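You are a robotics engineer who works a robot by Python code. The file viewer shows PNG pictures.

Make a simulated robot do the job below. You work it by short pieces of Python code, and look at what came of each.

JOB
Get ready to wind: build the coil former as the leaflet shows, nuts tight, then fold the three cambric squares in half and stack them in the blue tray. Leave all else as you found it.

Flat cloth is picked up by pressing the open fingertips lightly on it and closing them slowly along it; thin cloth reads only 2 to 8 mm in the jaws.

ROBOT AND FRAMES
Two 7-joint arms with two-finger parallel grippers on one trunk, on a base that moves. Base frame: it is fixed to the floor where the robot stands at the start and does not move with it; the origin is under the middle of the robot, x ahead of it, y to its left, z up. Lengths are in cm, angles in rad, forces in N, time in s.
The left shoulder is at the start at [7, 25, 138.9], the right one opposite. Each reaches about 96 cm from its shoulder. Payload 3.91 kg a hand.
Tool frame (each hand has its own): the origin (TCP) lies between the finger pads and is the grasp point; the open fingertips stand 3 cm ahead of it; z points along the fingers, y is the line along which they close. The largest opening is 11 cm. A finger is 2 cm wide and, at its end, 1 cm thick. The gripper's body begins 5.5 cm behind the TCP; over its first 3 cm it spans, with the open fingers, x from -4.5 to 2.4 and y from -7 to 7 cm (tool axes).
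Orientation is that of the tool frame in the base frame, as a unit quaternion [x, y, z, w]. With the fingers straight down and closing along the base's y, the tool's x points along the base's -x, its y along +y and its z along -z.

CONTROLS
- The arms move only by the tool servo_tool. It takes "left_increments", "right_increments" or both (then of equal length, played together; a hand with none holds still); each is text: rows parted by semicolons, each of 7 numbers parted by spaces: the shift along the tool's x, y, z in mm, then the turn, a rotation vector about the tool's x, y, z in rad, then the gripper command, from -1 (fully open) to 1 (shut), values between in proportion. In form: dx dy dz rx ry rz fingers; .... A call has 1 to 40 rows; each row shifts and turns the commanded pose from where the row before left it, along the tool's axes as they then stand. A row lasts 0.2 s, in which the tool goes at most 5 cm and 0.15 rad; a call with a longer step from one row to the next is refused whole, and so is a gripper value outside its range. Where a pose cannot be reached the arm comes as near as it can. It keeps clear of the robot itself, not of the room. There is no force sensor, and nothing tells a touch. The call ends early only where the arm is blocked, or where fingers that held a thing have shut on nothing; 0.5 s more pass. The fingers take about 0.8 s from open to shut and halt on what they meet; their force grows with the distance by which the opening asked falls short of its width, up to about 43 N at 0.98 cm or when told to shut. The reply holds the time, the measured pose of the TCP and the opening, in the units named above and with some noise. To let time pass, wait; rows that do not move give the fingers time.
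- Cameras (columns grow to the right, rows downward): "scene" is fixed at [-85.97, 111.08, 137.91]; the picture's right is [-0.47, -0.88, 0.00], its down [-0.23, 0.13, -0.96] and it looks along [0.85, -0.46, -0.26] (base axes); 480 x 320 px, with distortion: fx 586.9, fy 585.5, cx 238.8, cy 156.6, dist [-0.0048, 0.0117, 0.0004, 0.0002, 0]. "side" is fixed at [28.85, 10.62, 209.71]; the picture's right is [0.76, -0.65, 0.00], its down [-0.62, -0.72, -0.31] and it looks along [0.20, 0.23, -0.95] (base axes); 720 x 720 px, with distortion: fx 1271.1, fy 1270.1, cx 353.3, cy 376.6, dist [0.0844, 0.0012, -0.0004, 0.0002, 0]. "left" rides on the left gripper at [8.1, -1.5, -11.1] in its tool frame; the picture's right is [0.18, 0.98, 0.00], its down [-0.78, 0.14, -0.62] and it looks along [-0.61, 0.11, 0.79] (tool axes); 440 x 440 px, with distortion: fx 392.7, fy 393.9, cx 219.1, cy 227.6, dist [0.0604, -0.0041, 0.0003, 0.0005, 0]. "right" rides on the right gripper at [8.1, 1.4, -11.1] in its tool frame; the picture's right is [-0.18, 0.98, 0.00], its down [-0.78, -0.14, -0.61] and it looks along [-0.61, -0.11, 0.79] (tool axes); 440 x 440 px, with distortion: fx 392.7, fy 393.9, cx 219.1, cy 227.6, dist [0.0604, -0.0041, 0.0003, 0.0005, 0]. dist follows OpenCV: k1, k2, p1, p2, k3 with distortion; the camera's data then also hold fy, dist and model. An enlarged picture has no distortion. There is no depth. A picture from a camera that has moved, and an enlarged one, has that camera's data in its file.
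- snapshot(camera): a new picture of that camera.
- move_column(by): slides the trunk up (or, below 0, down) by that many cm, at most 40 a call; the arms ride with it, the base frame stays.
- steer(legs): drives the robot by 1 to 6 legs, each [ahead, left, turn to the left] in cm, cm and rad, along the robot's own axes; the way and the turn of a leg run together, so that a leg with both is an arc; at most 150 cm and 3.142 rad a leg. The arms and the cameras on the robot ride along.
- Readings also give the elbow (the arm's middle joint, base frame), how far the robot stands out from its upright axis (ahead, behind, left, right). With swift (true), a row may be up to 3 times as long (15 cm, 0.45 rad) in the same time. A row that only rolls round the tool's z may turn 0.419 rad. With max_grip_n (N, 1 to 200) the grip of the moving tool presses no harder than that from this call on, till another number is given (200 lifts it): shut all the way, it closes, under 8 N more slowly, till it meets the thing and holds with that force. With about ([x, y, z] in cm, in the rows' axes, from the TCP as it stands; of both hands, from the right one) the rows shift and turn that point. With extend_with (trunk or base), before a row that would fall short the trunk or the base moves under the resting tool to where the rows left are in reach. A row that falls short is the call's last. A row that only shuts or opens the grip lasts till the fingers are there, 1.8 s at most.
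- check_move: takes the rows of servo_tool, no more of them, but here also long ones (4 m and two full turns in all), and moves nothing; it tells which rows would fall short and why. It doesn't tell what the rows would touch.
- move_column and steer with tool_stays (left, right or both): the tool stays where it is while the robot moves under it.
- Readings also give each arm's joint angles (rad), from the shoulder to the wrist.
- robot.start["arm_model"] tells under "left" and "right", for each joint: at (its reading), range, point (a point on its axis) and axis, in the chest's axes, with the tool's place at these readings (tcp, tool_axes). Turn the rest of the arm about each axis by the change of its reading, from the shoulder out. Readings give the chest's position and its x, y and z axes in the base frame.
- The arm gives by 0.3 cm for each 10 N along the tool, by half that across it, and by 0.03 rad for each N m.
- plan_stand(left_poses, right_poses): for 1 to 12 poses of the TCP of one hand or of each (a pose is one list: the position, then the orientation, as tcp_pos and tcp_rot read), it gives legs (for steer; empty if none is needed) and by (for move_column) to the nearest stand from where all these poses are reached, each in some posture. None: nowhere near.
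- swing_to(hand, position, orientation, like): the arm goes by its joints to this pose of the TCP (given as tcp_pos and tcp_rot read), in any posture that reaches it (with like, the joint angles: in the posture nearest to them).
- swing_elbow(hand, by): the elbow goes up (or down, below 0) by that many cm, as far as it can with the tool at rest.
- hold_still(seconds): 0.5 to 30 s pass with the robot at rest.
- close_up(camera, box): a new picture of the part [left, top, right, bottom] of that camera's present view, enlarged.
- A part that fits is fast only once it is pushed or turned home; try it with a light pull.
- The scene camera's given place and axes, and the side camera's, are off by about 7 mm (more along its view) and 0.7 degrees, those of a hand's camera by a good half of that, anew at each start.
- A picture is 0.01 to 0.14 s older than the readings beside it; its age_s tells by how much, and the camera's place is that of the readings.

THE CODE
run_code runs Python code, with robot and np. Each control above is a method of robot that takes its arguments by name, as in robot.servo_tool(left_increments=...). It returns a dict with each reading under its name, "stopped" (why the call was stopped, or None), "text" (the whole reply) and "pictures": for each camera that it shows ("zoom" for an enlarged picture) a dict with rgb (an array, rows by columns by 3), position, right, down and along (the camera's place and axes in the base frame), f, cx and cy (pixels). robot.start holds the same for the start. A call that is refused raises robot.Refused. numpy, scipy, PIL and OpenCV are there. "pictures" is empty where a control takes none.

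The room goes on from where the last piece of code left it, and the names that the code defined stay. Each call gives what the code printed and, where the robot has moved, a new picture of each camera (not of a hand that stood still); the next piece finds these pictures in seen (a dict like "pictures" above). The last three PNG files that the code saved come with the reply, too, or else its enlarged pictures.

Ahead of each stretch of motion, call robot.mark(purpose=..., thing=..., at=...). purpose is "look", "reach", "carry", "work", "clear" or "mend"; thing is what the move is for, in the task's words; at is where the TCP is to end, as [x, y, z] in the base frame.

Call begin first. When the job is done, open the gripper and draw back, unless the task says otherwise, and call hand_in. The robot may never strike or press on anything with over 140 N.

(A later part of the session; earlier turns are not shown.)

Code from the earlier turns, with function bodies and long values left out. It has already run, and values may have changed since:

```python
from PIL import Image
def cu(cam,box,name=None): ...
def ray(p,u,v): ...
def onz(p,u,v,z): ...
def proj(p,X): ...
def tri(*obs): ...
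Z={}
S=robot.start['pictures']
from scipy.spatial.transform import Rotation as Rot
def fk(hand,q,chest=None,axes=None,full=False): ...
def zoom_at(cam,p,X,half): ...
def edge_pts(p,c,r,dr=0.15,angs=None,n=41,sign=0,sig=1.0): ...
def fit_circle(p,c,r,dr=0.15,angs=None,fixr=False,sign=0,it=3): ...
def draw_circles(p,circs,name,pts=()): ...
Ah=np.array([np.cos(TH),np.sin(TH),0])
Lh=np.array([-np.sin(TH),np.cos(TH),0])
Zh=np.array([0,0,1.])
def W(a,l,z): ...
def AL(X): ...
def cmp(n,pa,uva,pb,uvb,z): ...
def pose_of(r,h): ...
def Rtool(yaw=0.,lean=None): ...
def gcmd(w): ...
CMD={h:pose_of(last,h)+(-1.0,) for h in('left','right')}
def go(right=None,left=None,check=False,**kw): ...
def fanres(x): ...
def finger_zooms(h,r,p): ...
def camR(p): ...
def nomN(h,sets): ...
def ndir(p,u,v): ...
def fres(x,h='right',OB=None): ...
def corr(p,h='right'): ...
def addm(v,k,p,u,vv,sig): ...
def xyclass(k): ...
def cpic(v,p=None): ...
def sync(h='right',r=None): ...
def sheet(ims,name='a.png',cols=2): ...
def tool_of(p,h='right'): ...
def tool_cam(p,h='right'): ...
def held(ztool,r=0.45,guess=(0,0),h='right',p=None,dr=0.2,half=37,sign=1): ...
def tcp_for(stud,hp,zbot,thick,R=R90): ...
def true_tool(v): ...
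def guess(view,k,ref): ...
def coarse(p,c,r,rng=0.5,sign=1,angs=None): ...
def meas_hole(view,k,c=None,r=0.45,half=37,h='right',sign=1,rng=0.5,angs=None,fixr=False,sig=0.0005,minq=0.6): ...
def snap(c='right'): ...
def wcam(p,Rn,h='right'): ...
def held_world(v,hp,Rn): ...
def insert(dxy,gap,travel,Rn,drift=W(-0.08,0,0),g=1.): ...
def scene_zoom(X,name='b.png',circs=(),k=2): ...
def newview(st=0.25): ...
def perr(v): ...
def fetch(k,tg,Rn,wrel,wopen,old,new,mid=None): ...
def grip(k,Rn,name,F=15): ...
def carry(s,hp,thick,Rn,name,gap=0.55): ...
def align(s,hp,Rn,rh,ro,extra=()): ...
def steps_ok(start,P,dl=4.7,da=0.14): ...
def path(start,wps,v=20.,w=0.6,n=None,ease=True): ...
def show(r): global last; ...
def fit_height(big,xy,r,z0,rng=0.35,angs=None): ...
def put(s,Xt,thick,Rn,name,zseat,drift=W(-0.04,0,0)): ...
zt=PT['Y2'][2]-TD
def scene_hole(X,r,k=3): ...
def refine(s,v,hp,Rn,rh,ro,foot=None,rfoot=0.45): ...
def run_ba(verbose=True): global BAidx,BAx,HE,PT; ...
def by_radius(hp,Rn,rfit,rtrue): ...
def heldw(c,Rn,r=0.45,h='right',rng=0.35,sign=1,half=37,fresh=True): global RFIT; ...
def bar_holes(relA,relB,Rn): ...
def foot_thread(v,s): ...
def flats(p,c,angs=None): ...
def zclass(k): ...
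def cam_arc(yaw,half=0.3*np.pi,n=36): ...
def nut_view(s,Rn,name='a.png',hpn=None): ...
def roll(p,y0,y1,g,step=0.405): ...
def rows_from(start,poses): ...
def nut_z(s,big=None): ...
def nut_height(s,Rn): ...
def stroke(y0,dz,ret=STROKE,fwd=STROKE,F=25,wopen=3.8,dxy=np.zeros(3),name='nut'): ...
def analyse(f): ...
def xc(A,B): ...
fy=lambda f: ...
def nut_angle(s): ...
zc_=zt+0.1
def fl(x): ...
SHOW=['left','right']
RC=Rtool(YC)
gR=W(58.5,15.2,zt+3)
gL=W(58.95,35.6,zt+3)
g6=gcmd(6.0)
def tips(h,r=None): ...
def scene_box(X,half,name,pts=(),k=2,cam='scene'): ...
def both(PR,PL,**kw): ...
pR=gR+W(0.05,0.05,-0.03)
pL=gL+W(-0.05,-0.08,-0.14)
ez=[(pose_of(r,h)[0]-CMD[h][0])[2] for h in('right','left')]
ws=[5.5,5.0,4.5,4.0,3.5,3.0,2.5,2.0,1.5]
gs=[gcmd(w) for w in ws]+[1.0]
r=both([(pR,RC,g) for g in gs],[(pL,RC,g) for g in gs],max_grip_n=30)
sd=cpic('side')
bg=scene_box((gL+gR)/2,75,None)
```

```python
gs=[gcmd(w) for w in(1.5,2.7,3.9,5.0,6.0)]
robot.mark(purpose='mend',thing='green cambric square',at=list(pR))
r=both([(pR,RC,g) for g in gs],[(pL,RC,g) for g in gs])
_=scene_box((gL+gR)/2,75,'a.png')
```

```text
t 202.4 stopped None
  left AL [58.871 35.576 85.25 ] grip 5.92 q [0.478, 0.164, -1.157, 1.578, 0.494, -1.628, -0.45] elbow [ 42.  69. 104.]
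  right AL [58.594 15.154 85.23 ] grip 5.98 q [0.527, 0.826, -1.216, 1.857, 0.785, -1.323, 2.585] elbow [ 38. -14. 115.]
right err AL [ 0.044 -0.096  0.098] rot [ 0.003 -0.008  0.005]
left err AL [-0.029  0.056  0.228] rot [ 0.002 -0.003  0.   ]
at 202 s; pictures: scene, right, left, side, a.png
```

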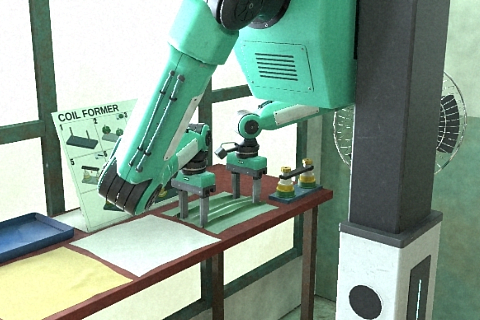

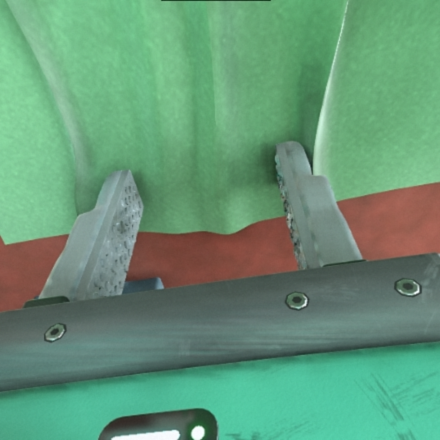

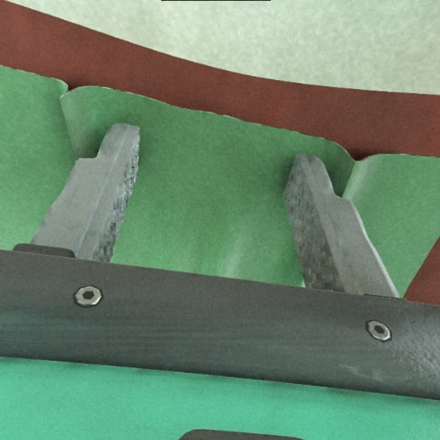

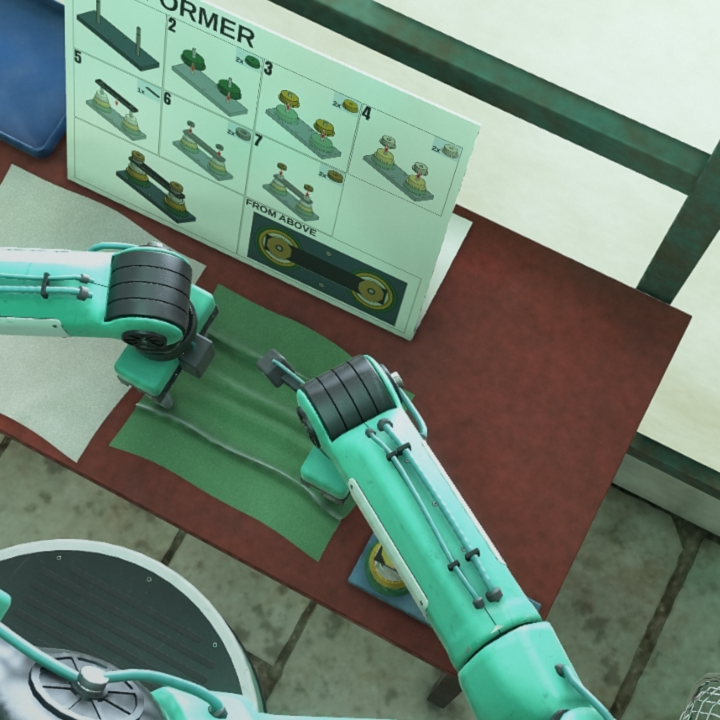

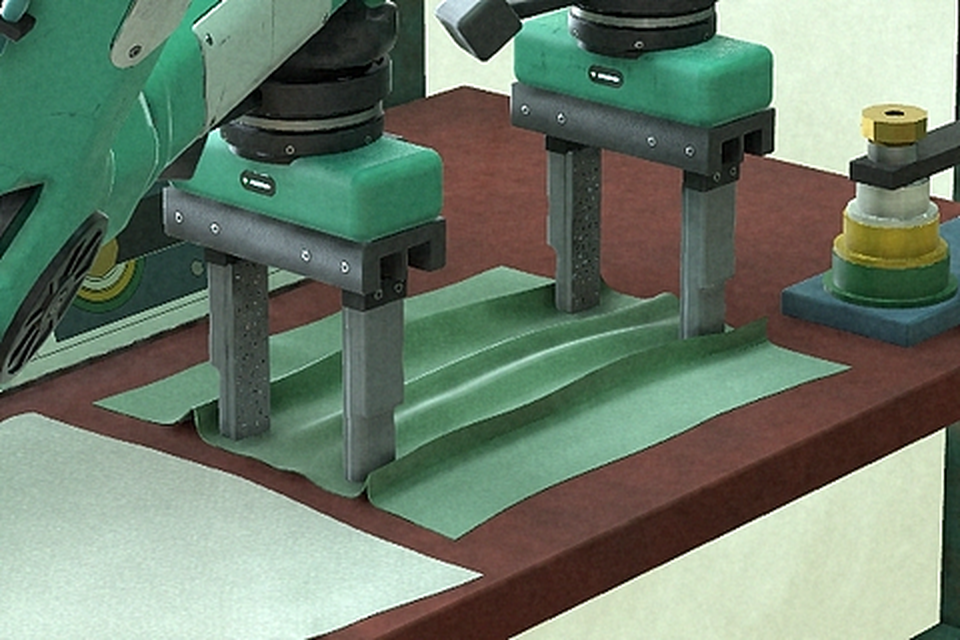

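```python
g3=gcmd(3.4); gs=[gcmd(w) for w in(2.9,2.4,1.9,1.4)]+[1.0]
def repinch(p): 
    u=p+[0,0,1.0]
    return [(p+[0,0,0.6],RC,g6),(u,RC,g6),(u,RC,g3),(p+[0,0,0.5],RC,g3),(p,RC,g3),(p,RC,g3)]+[(p,RC,g) for g in gs]
robot.mark(purpose='mend',thing='green cambric square',at=list(pR))
r=both(repinch(pR),repinch(pL+[0,0,0.04]),max_grip_n=30)
_=scene_box((gL+gR)/2,75,'a.png'); pl=snap('left'); Z['t']=cu('left',[180,90,270,180],'c.png')
```

```text
t 209.0 stopped None
  left AL [58.858 35.57  85.26 ] grip 0.17 q [0.478, 0.162, -1.159, 1.576, 0.494, -1.632, -0.45] elbow [ 42.  69. 104.]
  right AL [58.601 15.173 85.22 ] grip 0.17 q [0.522, 0.822, -1.21, 1.857, 0.784, -1.326, 2.583] elbow [ 38. -14. 115.]
right err AL [ 0.051 -0.077  0.088] rot [ 0.003 -0.008  0.005]
left err AL [-0.042  0.05   0.198] rot [ 0.005 -0.004  0.   ]
at 209 s; pictures: scene, right, left, side, a.png, c.png
```

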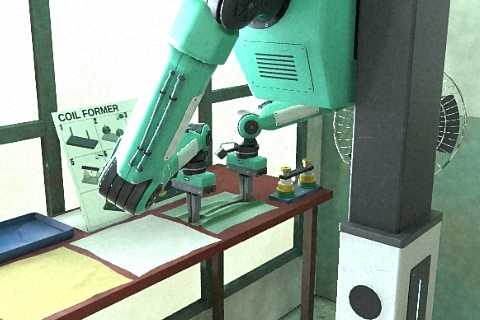

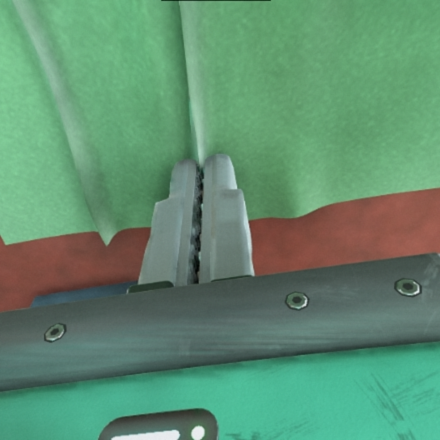

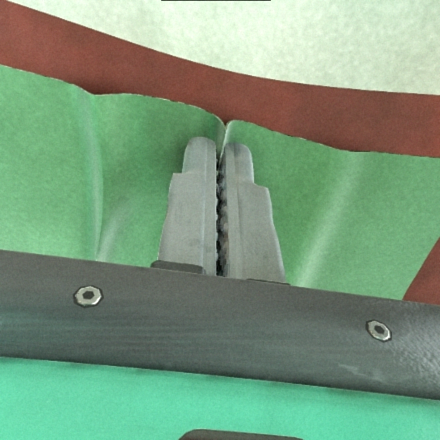

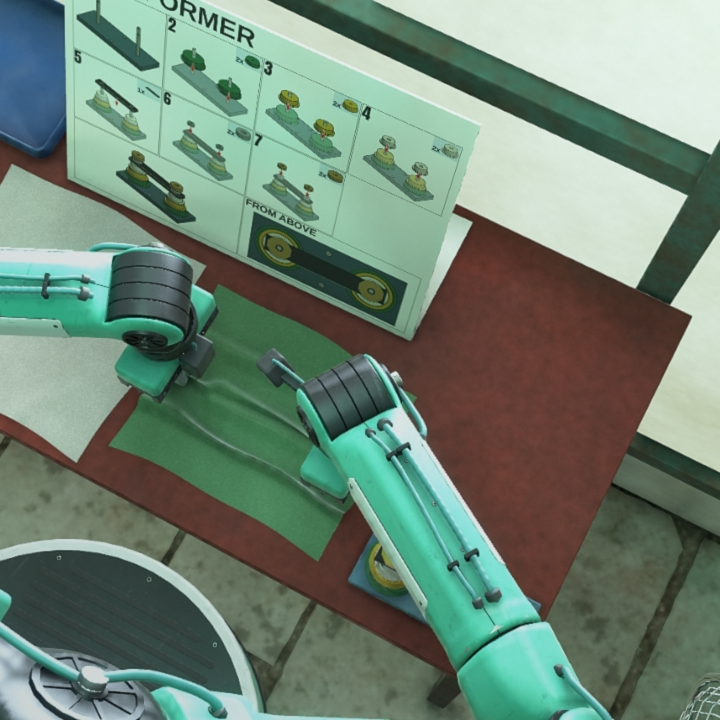

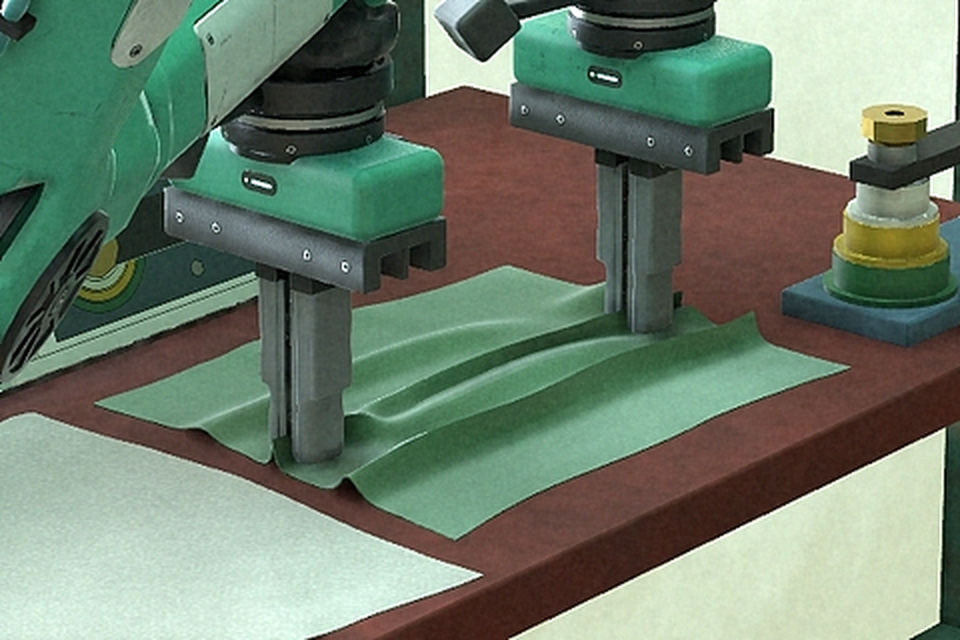

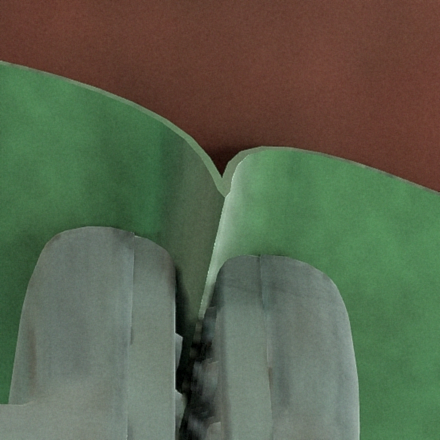

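```python
H=15.3
tR=pR+[0,0,H]; tL=pL+[0,0,H+0.05]
robot.mark(purpose='work',thing='green cambric square',at=list(tR))
r=both(path(CMD['right'],[(tR,RC,1.)],n=10),path(CMD['left'],[(tL,RC,1.)],n=10))
_=scene_box((gL+gR)/2+[0,0,6],75,'a.png')
```

```text
t 212.1 stopped None
  left AL [ 58.832  35.559 100.34 ] grip 0.17 q [0.717, 0.199, -1.197, 1.855, 0.768, -1.885, -0.227] elbow [ 50.  70. 110.]
  right AL [ 58.478  15.243 100.39 ] grip 0.17 q [0.689, 0.93, -1.121, 2.154, 0.995, -1.585, 2.681] elbow [ 39. -17. 120.]
right err AL [-0.072 -0.007 -0.042] rot [ 0.006 -0.006  0.005]
left err AL [-0.068  0.039 -0.032] rot [ 0.007 -0.003  0.   ]
at 212 s; pictures: scene, right, left, side, a.png
```

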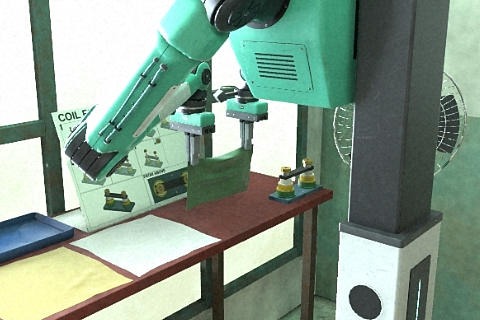

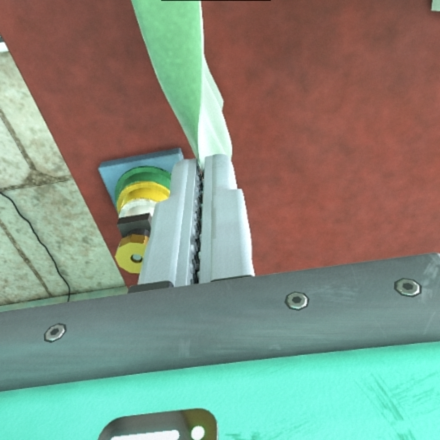

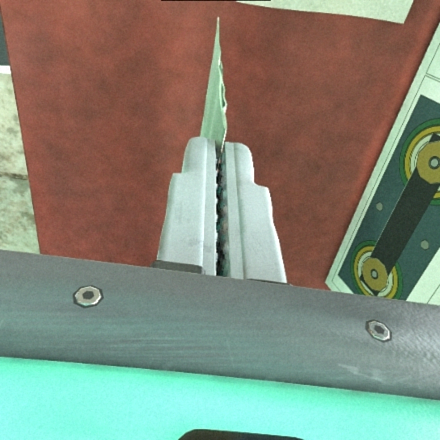

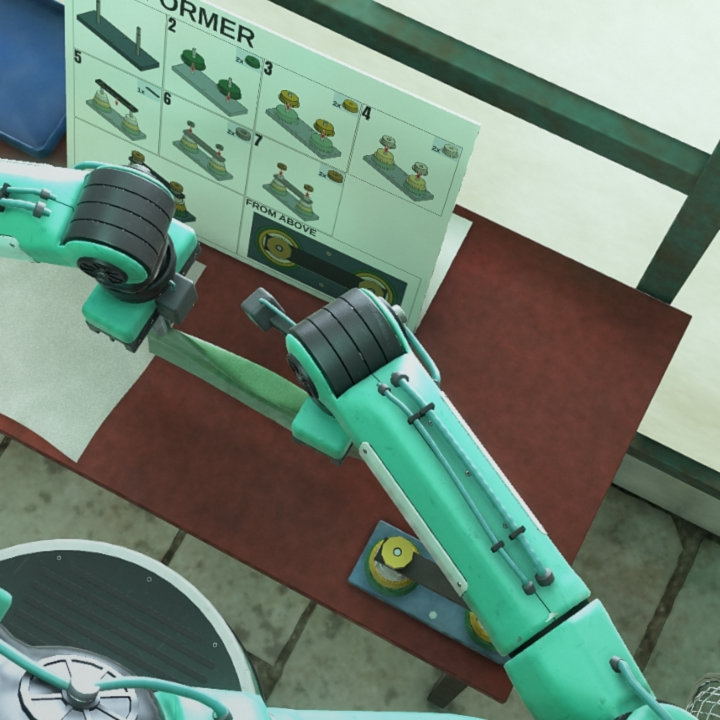

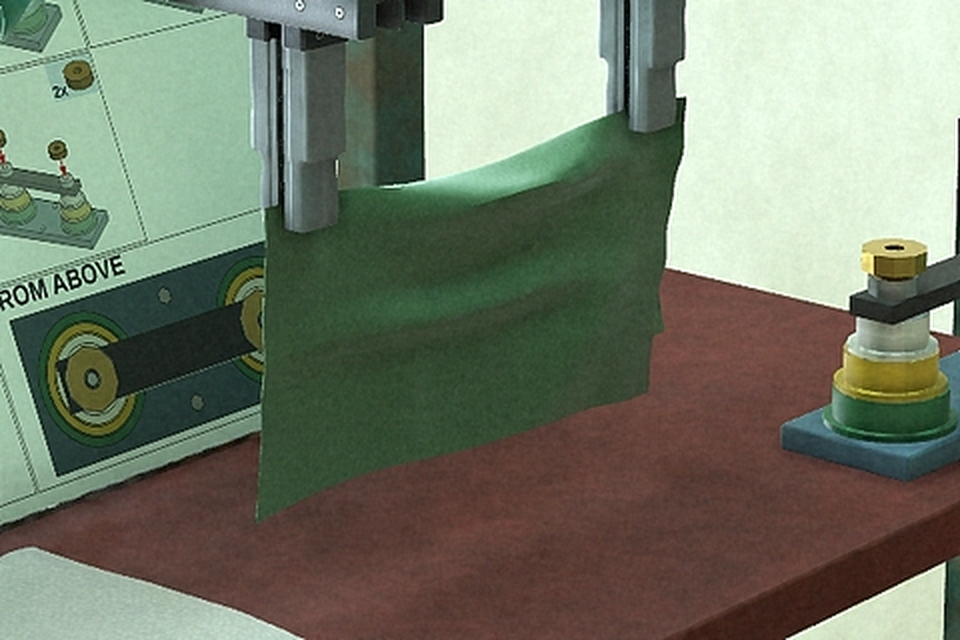

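```python
print(last['time_s'],AL(last['left_tcp_pos']),AL(last['right_tcp_pos']))
bR=scene_box(gR+W(0,0,6),42,'a.png',k=3); bL=scene_box(gL+W(0,0,6),42,'b.png',k=3)
pl=snap('left'); Z['t']=cu('left',[140,0,300,160],'c.png')
```

```text
212.1 [ 58.832  35.559 100.34 ] [ 58.478  15.243 100.39 ]
at 212 s; pictures: a.png, b.png, c.png
```

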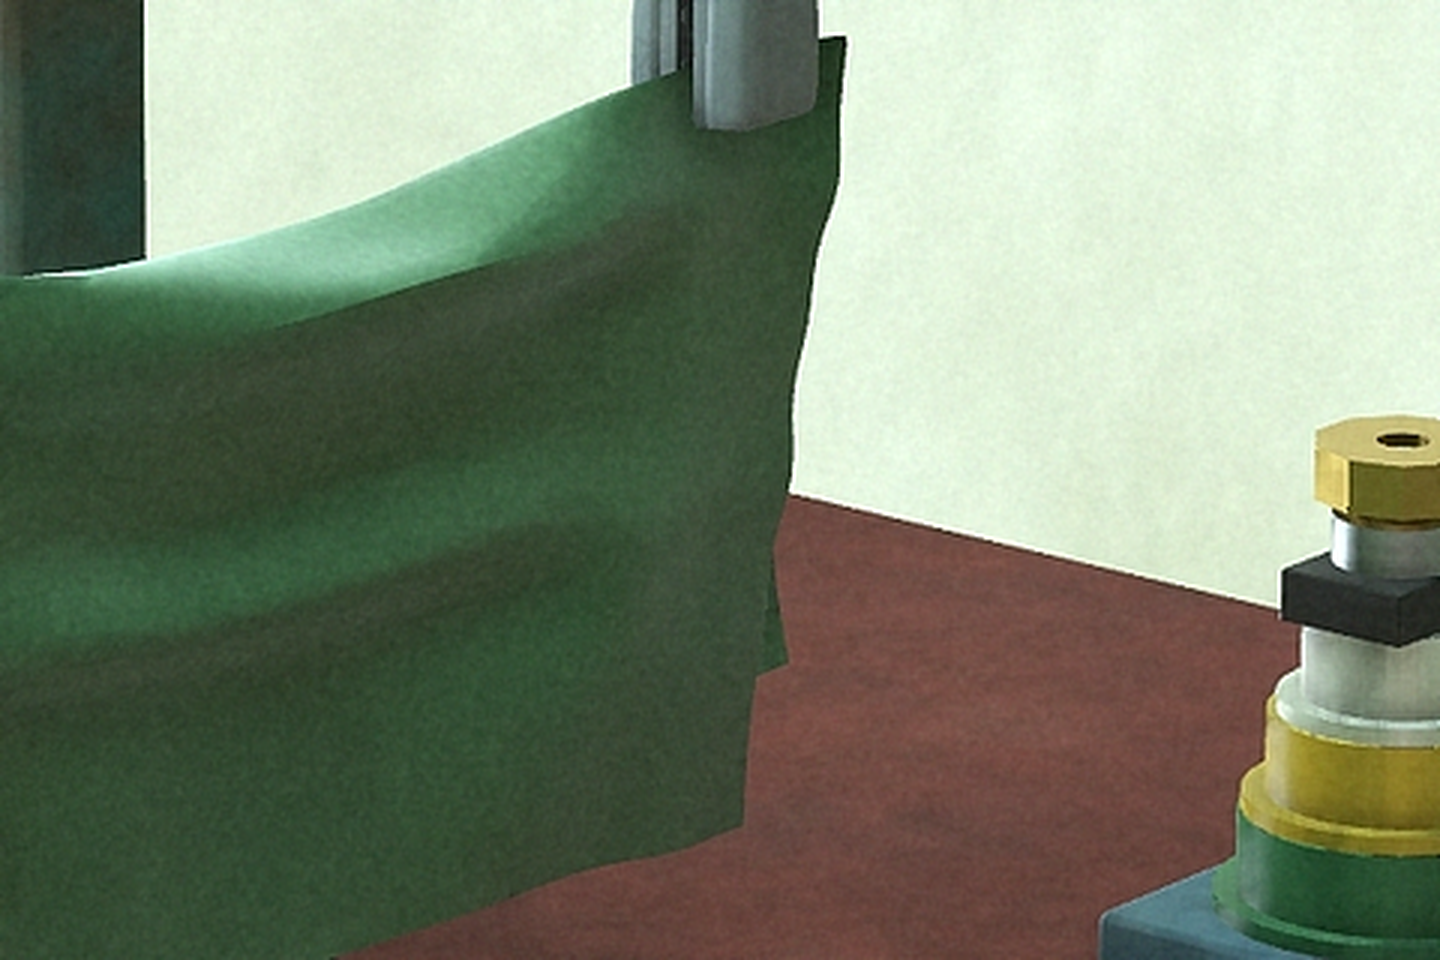

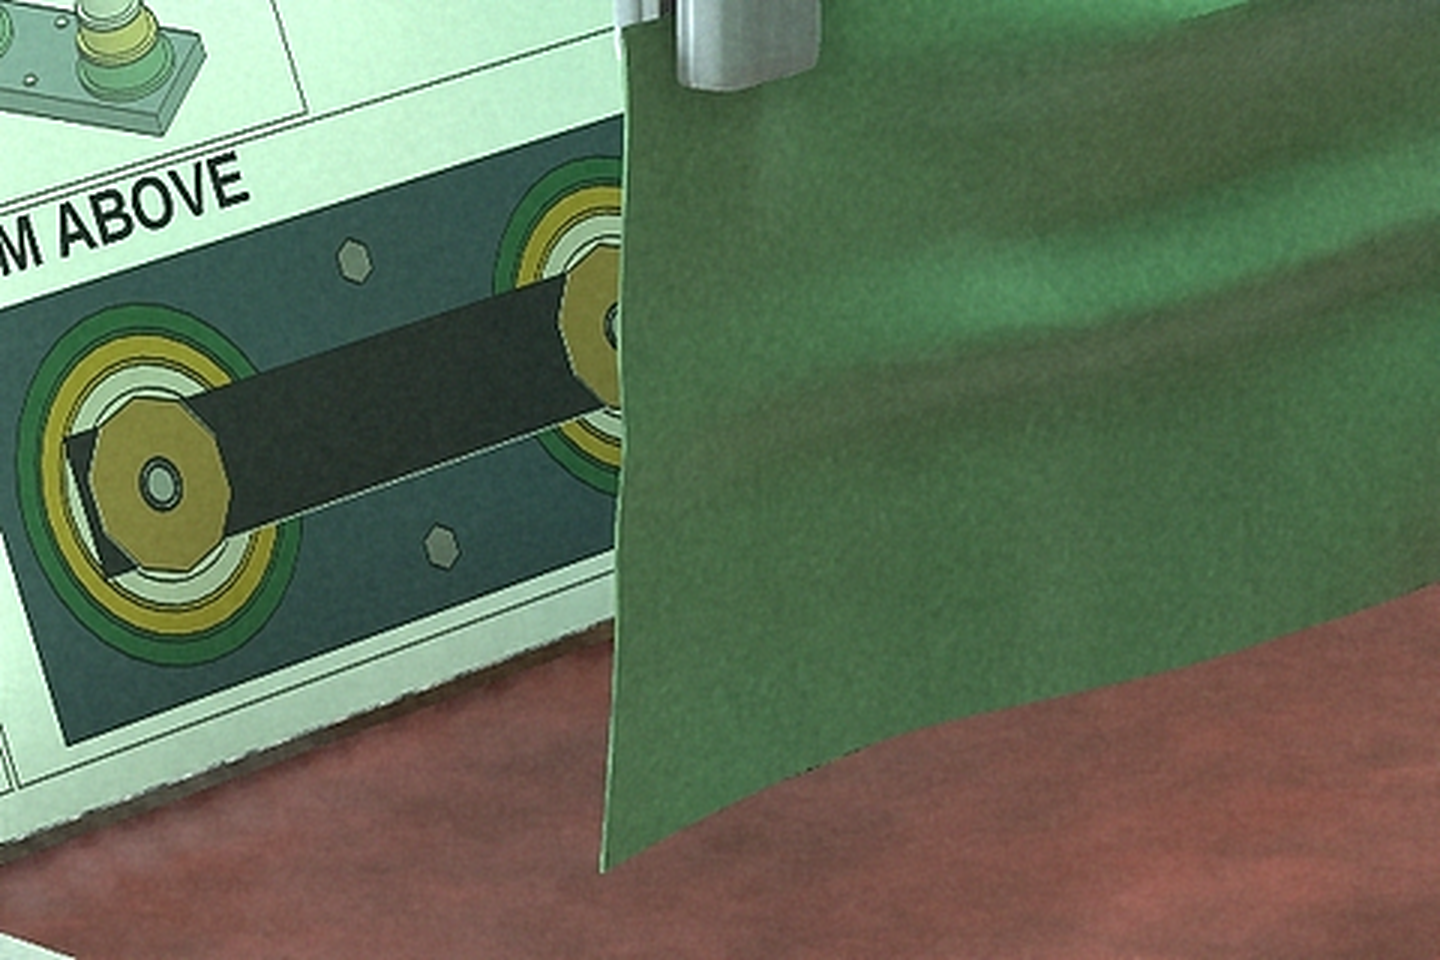

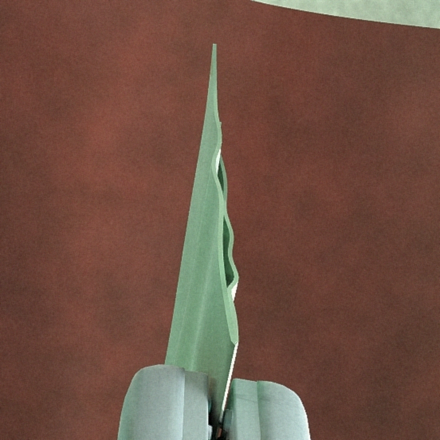

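```python
def ona(p,u,v,a):
    o,rr=ray(p,u,v); return o+rr*(a-o@Ah)/(rr@Ah)
def onl(p,u,v,l):
    o,rr=ray(p,u,v); return o+rr*(l-o@Lh)/(rr@Lh)
print('right: apex, near corner, far corner',[AL(ona(bR,*uv,58.5)) for uv in[(846,36),(743,825),(789,662)]])
print('left: apex, near corner',[AL(ona(bL,*uv,58.9)) for uv in[(623,27),(603,873)]])
zl=corr(Z['t'],'left'); print('left cam',[AL(onl(zl,*uv,38.0)) for uv in[(214,43),(220,122),(237,345)]])
print(AL(tri((bL,603,873),(zl,214,43))[0]))
Image.fromarray(cu('left',[190,5,250,65])['rgb']).resize((880,880)).save('a.png')
```

```text
right: apex, near corner, far corner [array([58.5  , 12.113, 98.072]), array([58.5  , 14.694, 85.312]), array([58.5  , 13.512, 87.809])]
left: apex, near corner [array([58.9  , 37.623, 98.501]), array([58.9  , 38.456, 85.89 ])]
left cam [array([58.559, 38.   , 82.575]), array([58.655, 38.   , 89.888]), array([58.783, 38.   , 99.691])]
[58.524 38.684 86.061]
at 212 s; pictures: a.png
```

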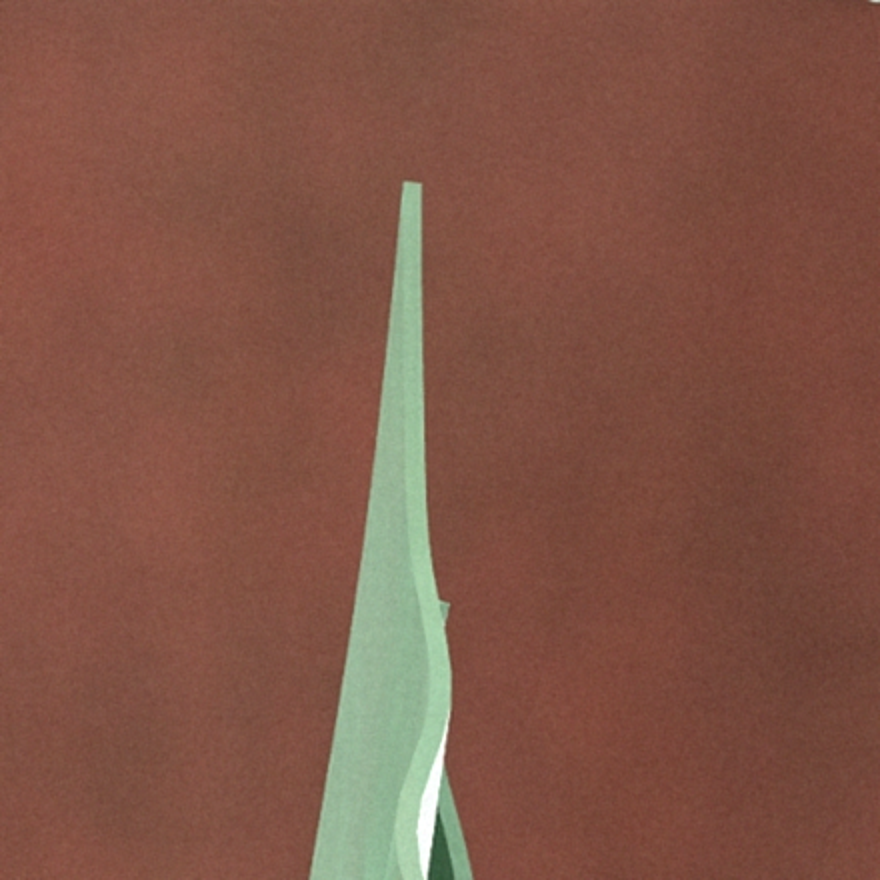

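```python
sd=cpic('side',S['side']); sc=cpic('scene',S['scene'])
print('post foot (floor?)',[AL(onz(sd,640,288,z)) for z in(82.2,70,60)])
print('rail/post joint',AL(tri((sd,692,193),(sc,199,88))[0]),tri((sd,692,193),(sc,199,88))[1])
print('table back edge',[AL(onz(sd,*uv,zt)) for uv in[(691,316),(470,212)]])
print('rail lower edge',[[AL(onz(sd,*uv,z)).round(1) for z in(95,105,115)] for uv in[(690,193),(300,15)]])
print('scene rail',[[AL(ona(sc,*uv,a)).round(1) for a in(93,96,100)] for uv in[(5,128),(45,122),(5,143)]])
Image.fromarray(S['scene']['rgb']).crop((0,40,240,240)).resize((960,800),Image.LANCZOS).save('a.png')
```

```text
post foot (floor?) [array([90.724, -2.997, 82.2  ]), array([96.507, -3.259, 70.   ]), array([101.247,  -3.474,  60.   ])]
rail/post joint [ 90.015  -1.792 108.439] [1.604, 1.604]
table back edge [array([90.323, -9.066, 82.162]), array([90.251, 17.092, 82.162])]
rail lower edge [[array([96.2, -2.9, 95. ]), array([ 90.4,  -2.7, 105. ]), array([ 84.7,  -2.4, 115. ])], [array([95.9, 40.9, 95. ]), array([ 90.2,  37.3, 105. ]), array([ 84.5,  33.7, 115. ])]]
scene rail [[array([ 93. ,  65.3, 106.8]), array([ 96. ,  63.7, 106.1]), array([100. ,  61.5, 105.2])], [array([ 93. ,  54.4, 106.5]), array([ 96. ,  52.5, 105.8]), array([100. ,  50.1, 104.9])], [array([ 93. ,  65.7, 103.2]), array([ 96. ,  64.1, 102.4]), array([100. ,  62. , 101.3])]]
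at 212 s; pictures: a.png
```

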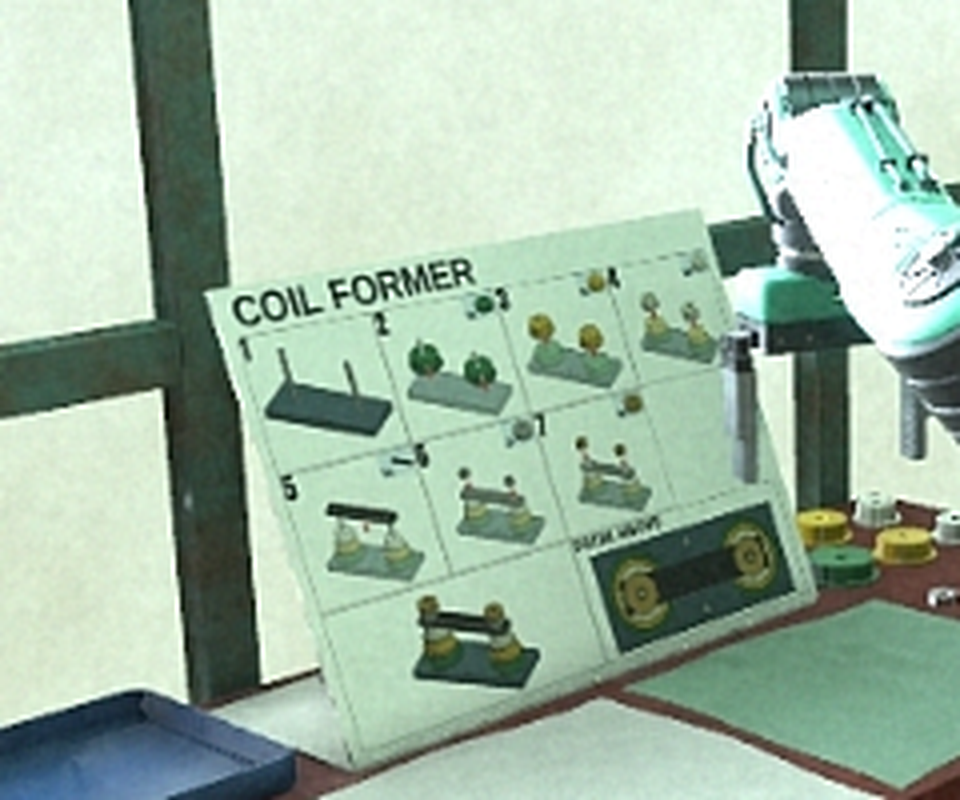

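```python
before={h:pose_of(last,h) for h in SHOW}; hd0=last['robot x, y, heading'][2]
robot.mark(purpose='carry',thing='green cambric square',at=list(CMD['right'][0]+W(0,24.5,0)))
r=show(robot.steer(legs=[[0,24.5,0]])); print(r['robot x, y, heading'],r['chest position'])
dh=r['robot x, y, heading'][2]-hd0; Rd=Rot.from_rotvec(Zh*dh).as_matrix()
for h in SHOW:
    p,R=pose_of(r,h); CMD[h]=(p+Rd@(CMD[h][0]-before[h][0]),Rd@CMD[h][1],CMD[h][2]); print(h,AL(p-before[h][0]),dh)
```

```text
t 214.3 stopped None
  left AL [ 58.979  59.238 100.34 ] grip 0.17 q [0.716, 0.199, -1.196, 1.855, 0.77, -1.881, -0.229] elbow [ 50.  94. 110.]
  right AL [ 58.653  38.857 100.29 ] grip 0.17 q [0.688, 0.934, -1.121, 2.154, 0.995, -1.581, 2.679] elbow [ 40.   7. 120.]
[-8.47, 64.68, 0.37] [-7.67, 64.52, 138.92]
left [ 0.147 23.679  0.   ] -0.0010000000000000009
right [ 0.175 23.614 -0.1  ] -0.0010000000000000009
at 214 s; pictures: scene, right, left, side
```

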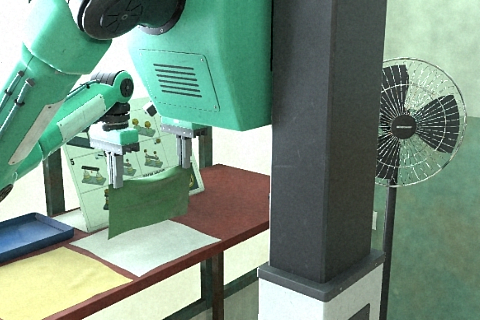

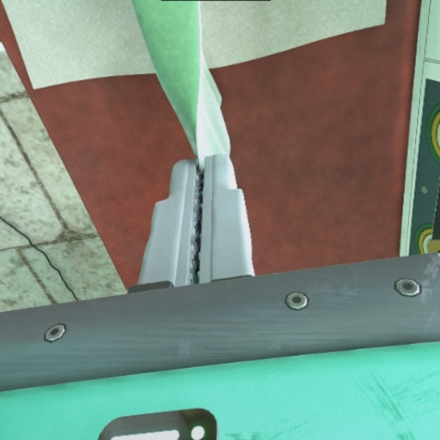

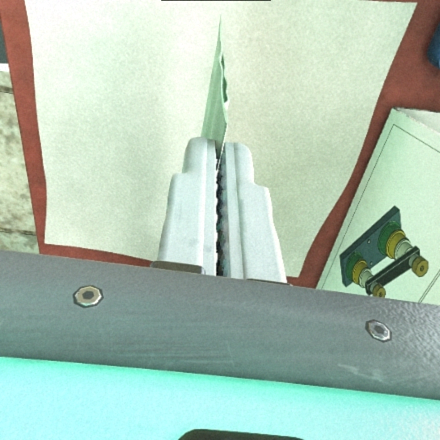

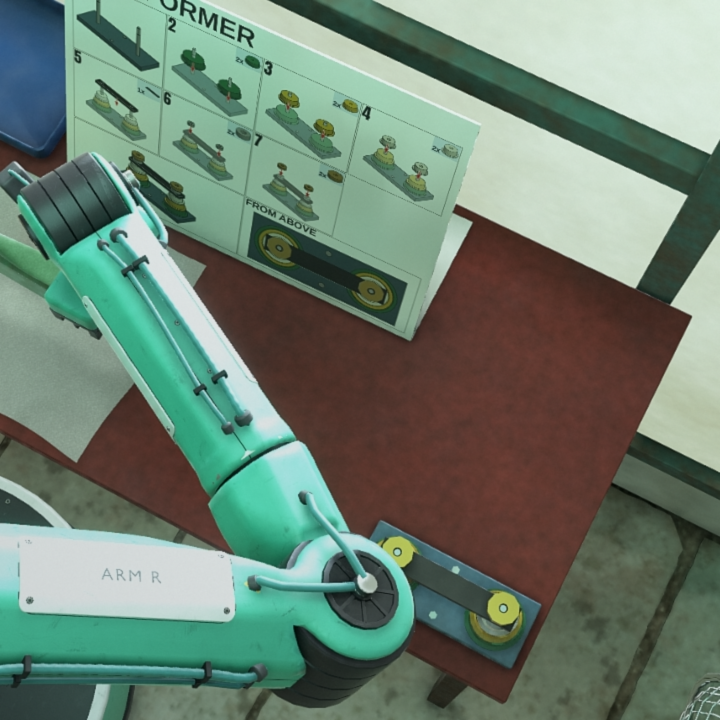

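```python
pr=corr(snap('right'),'right'); pl=corr(snap('left'),'left')
print('right sees',AL(onz(pr,35,88.5,zc_)),AL(onz(pr,386,23,zc_)),'known (45.99,39.89) (71.16,39.37)')
print('left sees',AL(onz(pl,45,243,zc_)),AL(onz(pl,299,277,zc_)),AL(onz(pl,417,3,zc_)),'known (45.99,39.89) (71.16,39.37) (71.46,64.32)')
print('leaflet left edge',AL(onz(pl,393,108,82.4)),AL(onz(cpic('side'),67,179,82.4)))
_=scene_box(W(58.8,49,97),60,'a.png',tips('left')+tips('right'))
def Rl(th,y=-np.pi/2): return Rtool(y,-th*Lh)
def tipP(a,l,z,th,g=1.,y=-np.pi/2):
    R=Rl(th,y); return (W(a,l,z)-3*R[:,2],R,g)
LR,LL=66.4,86.75
def pair(wps,**kw):
    """waypoints (a,l_mid,z,tilt,grip,da_right,dz_right) for the fingertips of both hands"""
    WR=[tipP(a+da,l-HALF,z+dz,th,g) for a,l,z,th,g,da,dz in wps]; WL=[tipP(a+OFFL[0],l+HALF+OFFL[1],z+OFFL[2],th,g) for a,l,z,th,g,da,dz in wps]
    PR=path(CMD['right'],WR,**kw); n=len(PR); kw=dict(kw); kw['n']=n; PL=path(CMD['left'],WL,**kw)
    if len(PL)!=n: kw['n']=len(PL); PR=path(CMD['right'],WR,**kw)
    sp=[np.linalg.norm((a_[0]+3*a_[1][:,2])-(b_[0]+3*b_[1][:,2])) for a_,b_ in zip(PR,PL)]; print('rows',len(PR),'spacing',round(min(sp),2),round(max(sp),2))
    return PR,PL
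HALF=10.17; OFFL=np.array([0,0,-0.08])
PR,PL=pair([(62,70,98.2,0.3,1.,-0.3,0),(72,76.4,98.2,0.6,1.,-0.3,0),(83,76.6,98.2,0.87,1.,-0.3,0)],v=16)
c=go(right=PR,left=PL,check=True)
```

```text
right sees [45.84  40.45  82.262] [70.987 39.774 82.262] known (45.99,39.89) (71.16,39.37)
left sees [45.443 40.197 82.262] [70.703 39.552 82.262] [71.03  64.381 82.262] known (45.99,39.89) (71.16,39.37) (71.46,64.32)
leaflet left edge [72.468 57.872 82.4  ] [72.721 58.001 82.4  ]
rows 18 spacing 20.34 20.34
every row is in reach
at 215 s; pictures: scene, side, a.png
```

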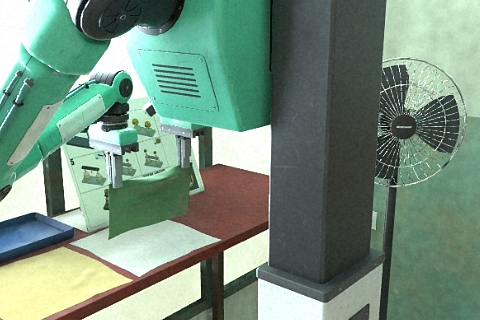

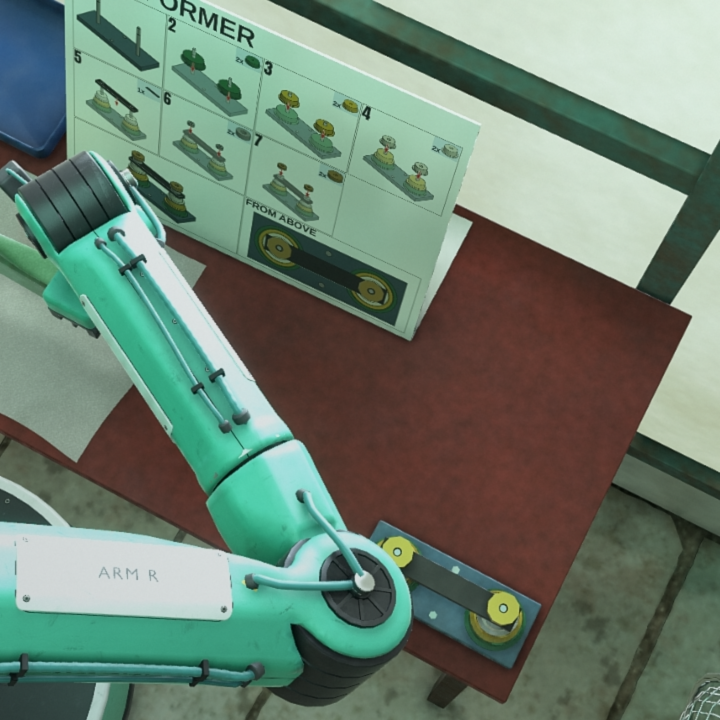

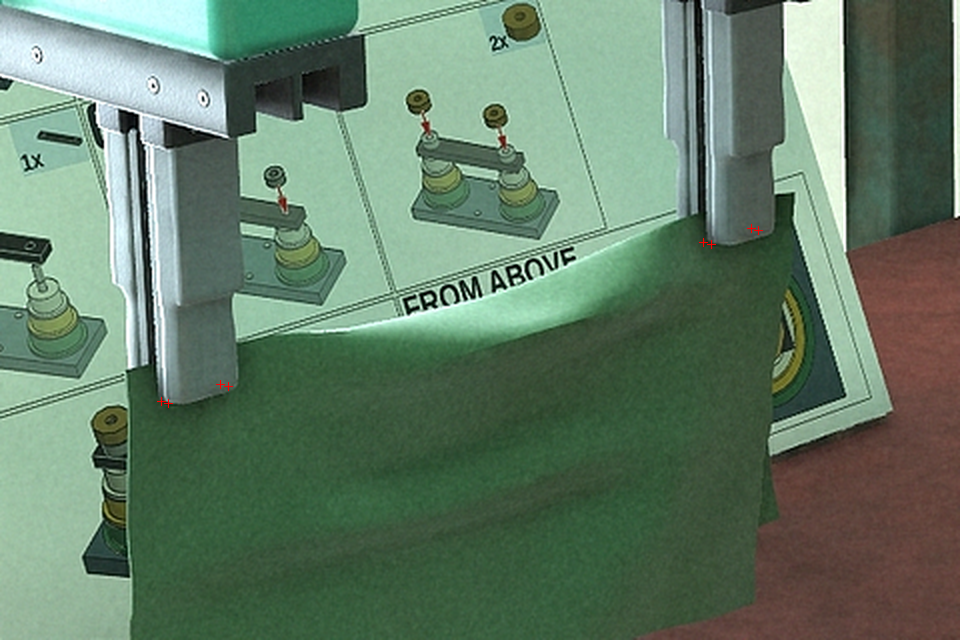

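```python
robot.mark(purpose='carry',thing='green cambric square',at=list(PR[-1][0])); r=go(right=PR,left=PL)
_=scene_box(W(82,76,90),80,'a.png')
```

```text
t 219.7 stopped None
  left AL [ 80.601  87.116 100.   ] grip 0.21 q [0.712, 0.808, -1.173, 1.836, 0.152, -1.035, -0.347] elbow [ 43. 116. 118.]
  right AL [ 80.185  66.781 100.44 ] grip 0.17 q [0.618, 0.126, -1.059, 1.578, -0.164, -1.337, 2.662] elbow [ 47.  35. 107.]
right err AL [-0.222  0.351  0.306] rot [ 0.002 -0.002  0.004]
left err AL [-0.106  0.346 -0.054] rot [-0.002  0.003 -0.   ]
at 220 s; pictures: scene, right, left, side, a.png
```

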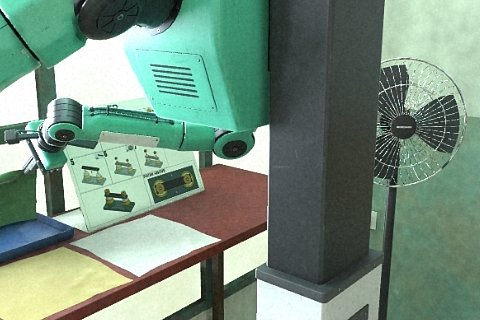

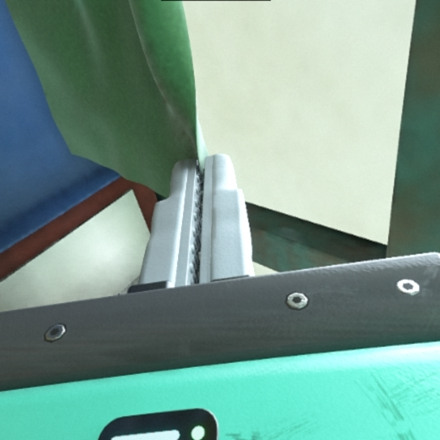

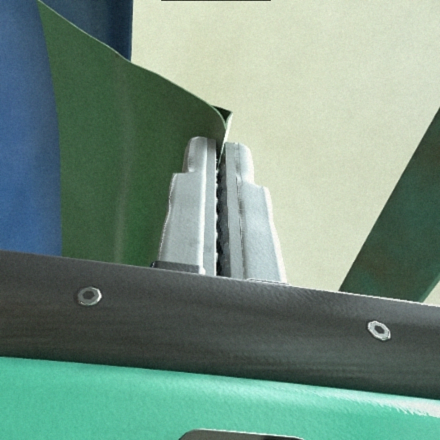

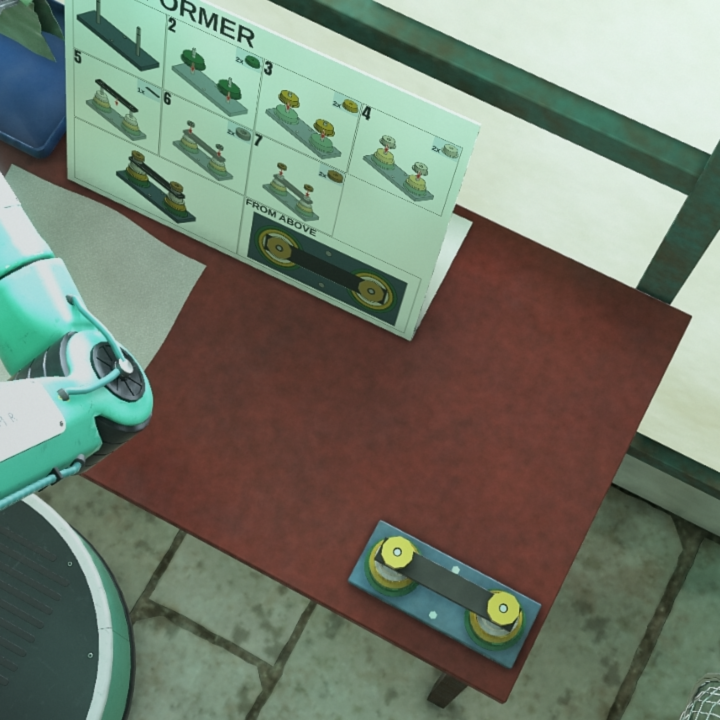

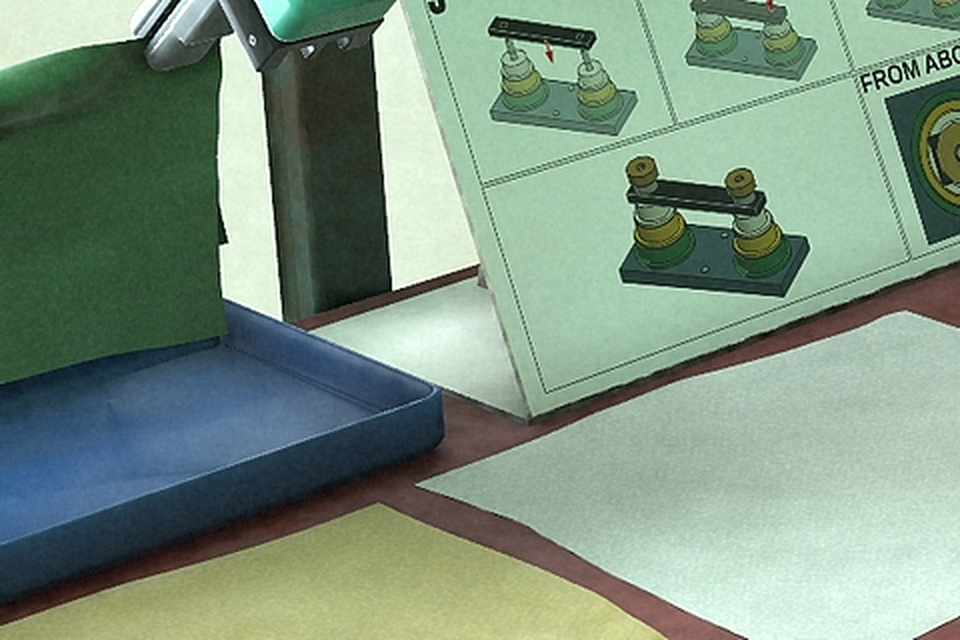

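```python
pr=corr(snap('right'),'right'); pl=corr(snap('left'),'left')
print('far rim (left cam)',[AL(onz(pl,*uv,84.7)) for uv in[(132,5),(131,58)]])
print('rail, left cam',[[AL(onz(pl,*uv,z)).round(1) for z in(103,103.6,104.2)] for uv in[(338,290),(438,110)]])
print('rail, right cam',[[AL(onz(pr,*uv,z)).round(1) for z in(103,103.6,104.2)] for uv in[(388,240),(415,3)]])
print('tray right rim (right cam)',[AL(onz(pr,*uv,84.7)) for uv in[(3,238),(100,180)]],'table back edge',AL(onz(pr,146,222,zt)))
bg=scene_box(W(82,76,90),80,None)
zr=corr(cu('right',[0,80,200,280],'a.png'),'right'); zl=corr(cu('left',[20,0,240,220],'b.png'),'left')
print('near corner R',AL(tri((bg,227,335),(pr,71,154))[0]),tri((bg,227,335),(pr,71,154))[1],'far corner R',AL(ona(bg,229,243,83.6)))
print([AL(t) for t in tips('right')][:2])
Image.fromarray(cu('side',[0,0,120,120])['rgb']).save('c.png')
```

```text
far rim (left cam) [array([89.804, 89.225, 84.7  ]), array([89.861, 86.139, 84.7  ])]
rail, left cam [[array([ 92.5,  76.9, 103. ]), array([ 88.5,  80.3, 103.6]), array([ 84.4,  83.8, 104.2])], [array([ 93. ,  89.2, 103. ]), array([ 88.8,  90.3, 103.6]), array([ 84.6,  91.3, 104.2])]]
rail, right cam [[array([ 92.2,  57.7, 103. ]), array([ 90.4,  59.4, 103.6]), array([ 88.5,  61. , 104.2])], [array([ 92.1,  70.9, 103. ]), array([ 90.3,  71.3, 103.6]), array([ 88.4,  71.7, 104.2])]]
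tray right rim (right cam) [array([77.159, 62.117, 84.7  ]), array([84.677, 62.024, 84.7  ])] table back edge [88.583 54.497 82.162]
near corner R [82.915 65.054 85.815] [0.188, 0.188] far corner R [83.6   63.967 89.331]
[array([82.38 , 65.793, 98.383]), array([82.373, 67.793, 98.386])]
at 222 s; pictures: a.png, b.png, c.png
```

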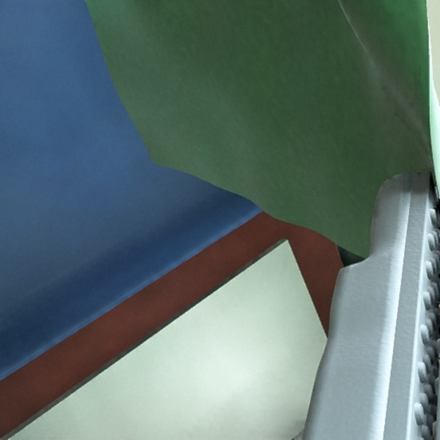

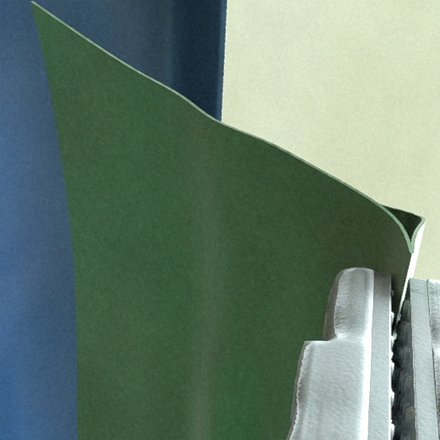

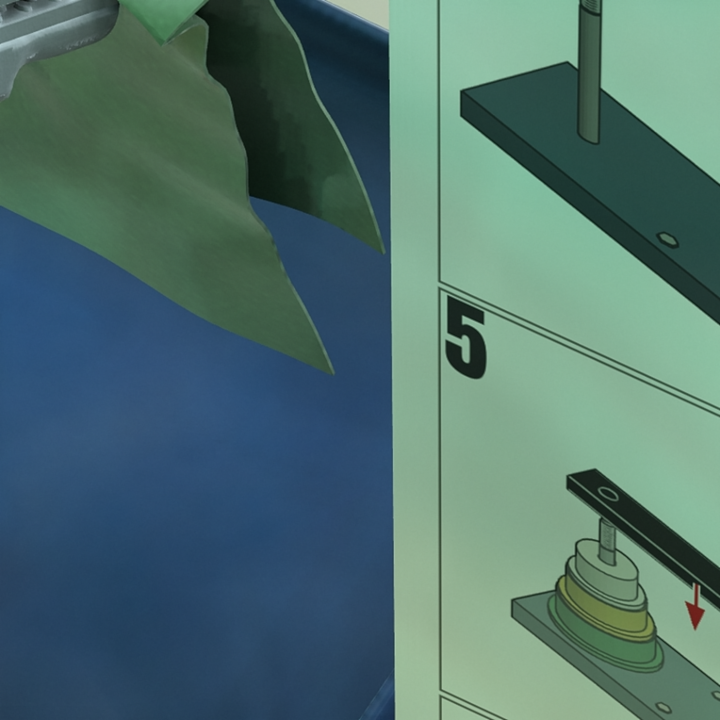

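```python
PR,PL=pair([(89.0,76.6,98.0,0.9,1.,0.1,-0.2),(90.7,76.6,96.7,0.92,1.,0.15,-0.1),(90.4,76.6,95.1,0.92,1.,0.15,0.1),(84.5,76.6,89.5,0.8,1.,0,0),(79.2,76.6,85.2,0.66,1.,-0.2,-0.2),(76.8,76.6,84.25,0.61,1.,-0.35,-0.3)],v=9)
c=go(right=PR,left=PL,check=True); assert 'every row is in reach' in c['text']
robot.mark(purpose='carry',thing='green cambric square',at=list(PR[-1][0])); r=go(right=PR,left=PL)
print('tips',[AL(np.mean(tips(h),0)) for h in SHOW])
_=scene_box(W(82,70,84),60,'a.png'); Image.fromarray(cu('side',[0,0,180,180])['rgb']).save('c.png')
```

```text
rows 20 spacing 20.34 20.34
every row is in reach
t 226.5 stopped None
  left AL [74.952 87.137 86.65 ] grip 0.17 q [0.611, 0.754, -1.257, 1.677, 0.255, -0.967, -0.374] elbow [ 41. 114. 114.]
  right AL [74.468 66.818 86.64 ] grip 0.17 q [0.499, 0.108, -1.093, 1.408, -0.054, -1.255, 2.674] elbow [ 43.  36. 104.]
right err AL [-0.264  0.388  0.231] rot [-0.001 -0.005  0.003]
left err AL [-0.13   0.367  0.021] rot [-0.002 -0.003  0.002]
tips [array([76.677, 87.135, 84.196]), array([76.197, 66.821, 84.189])]
at 227 s; pictures: scene, right, left, side, a.png, c.png
```

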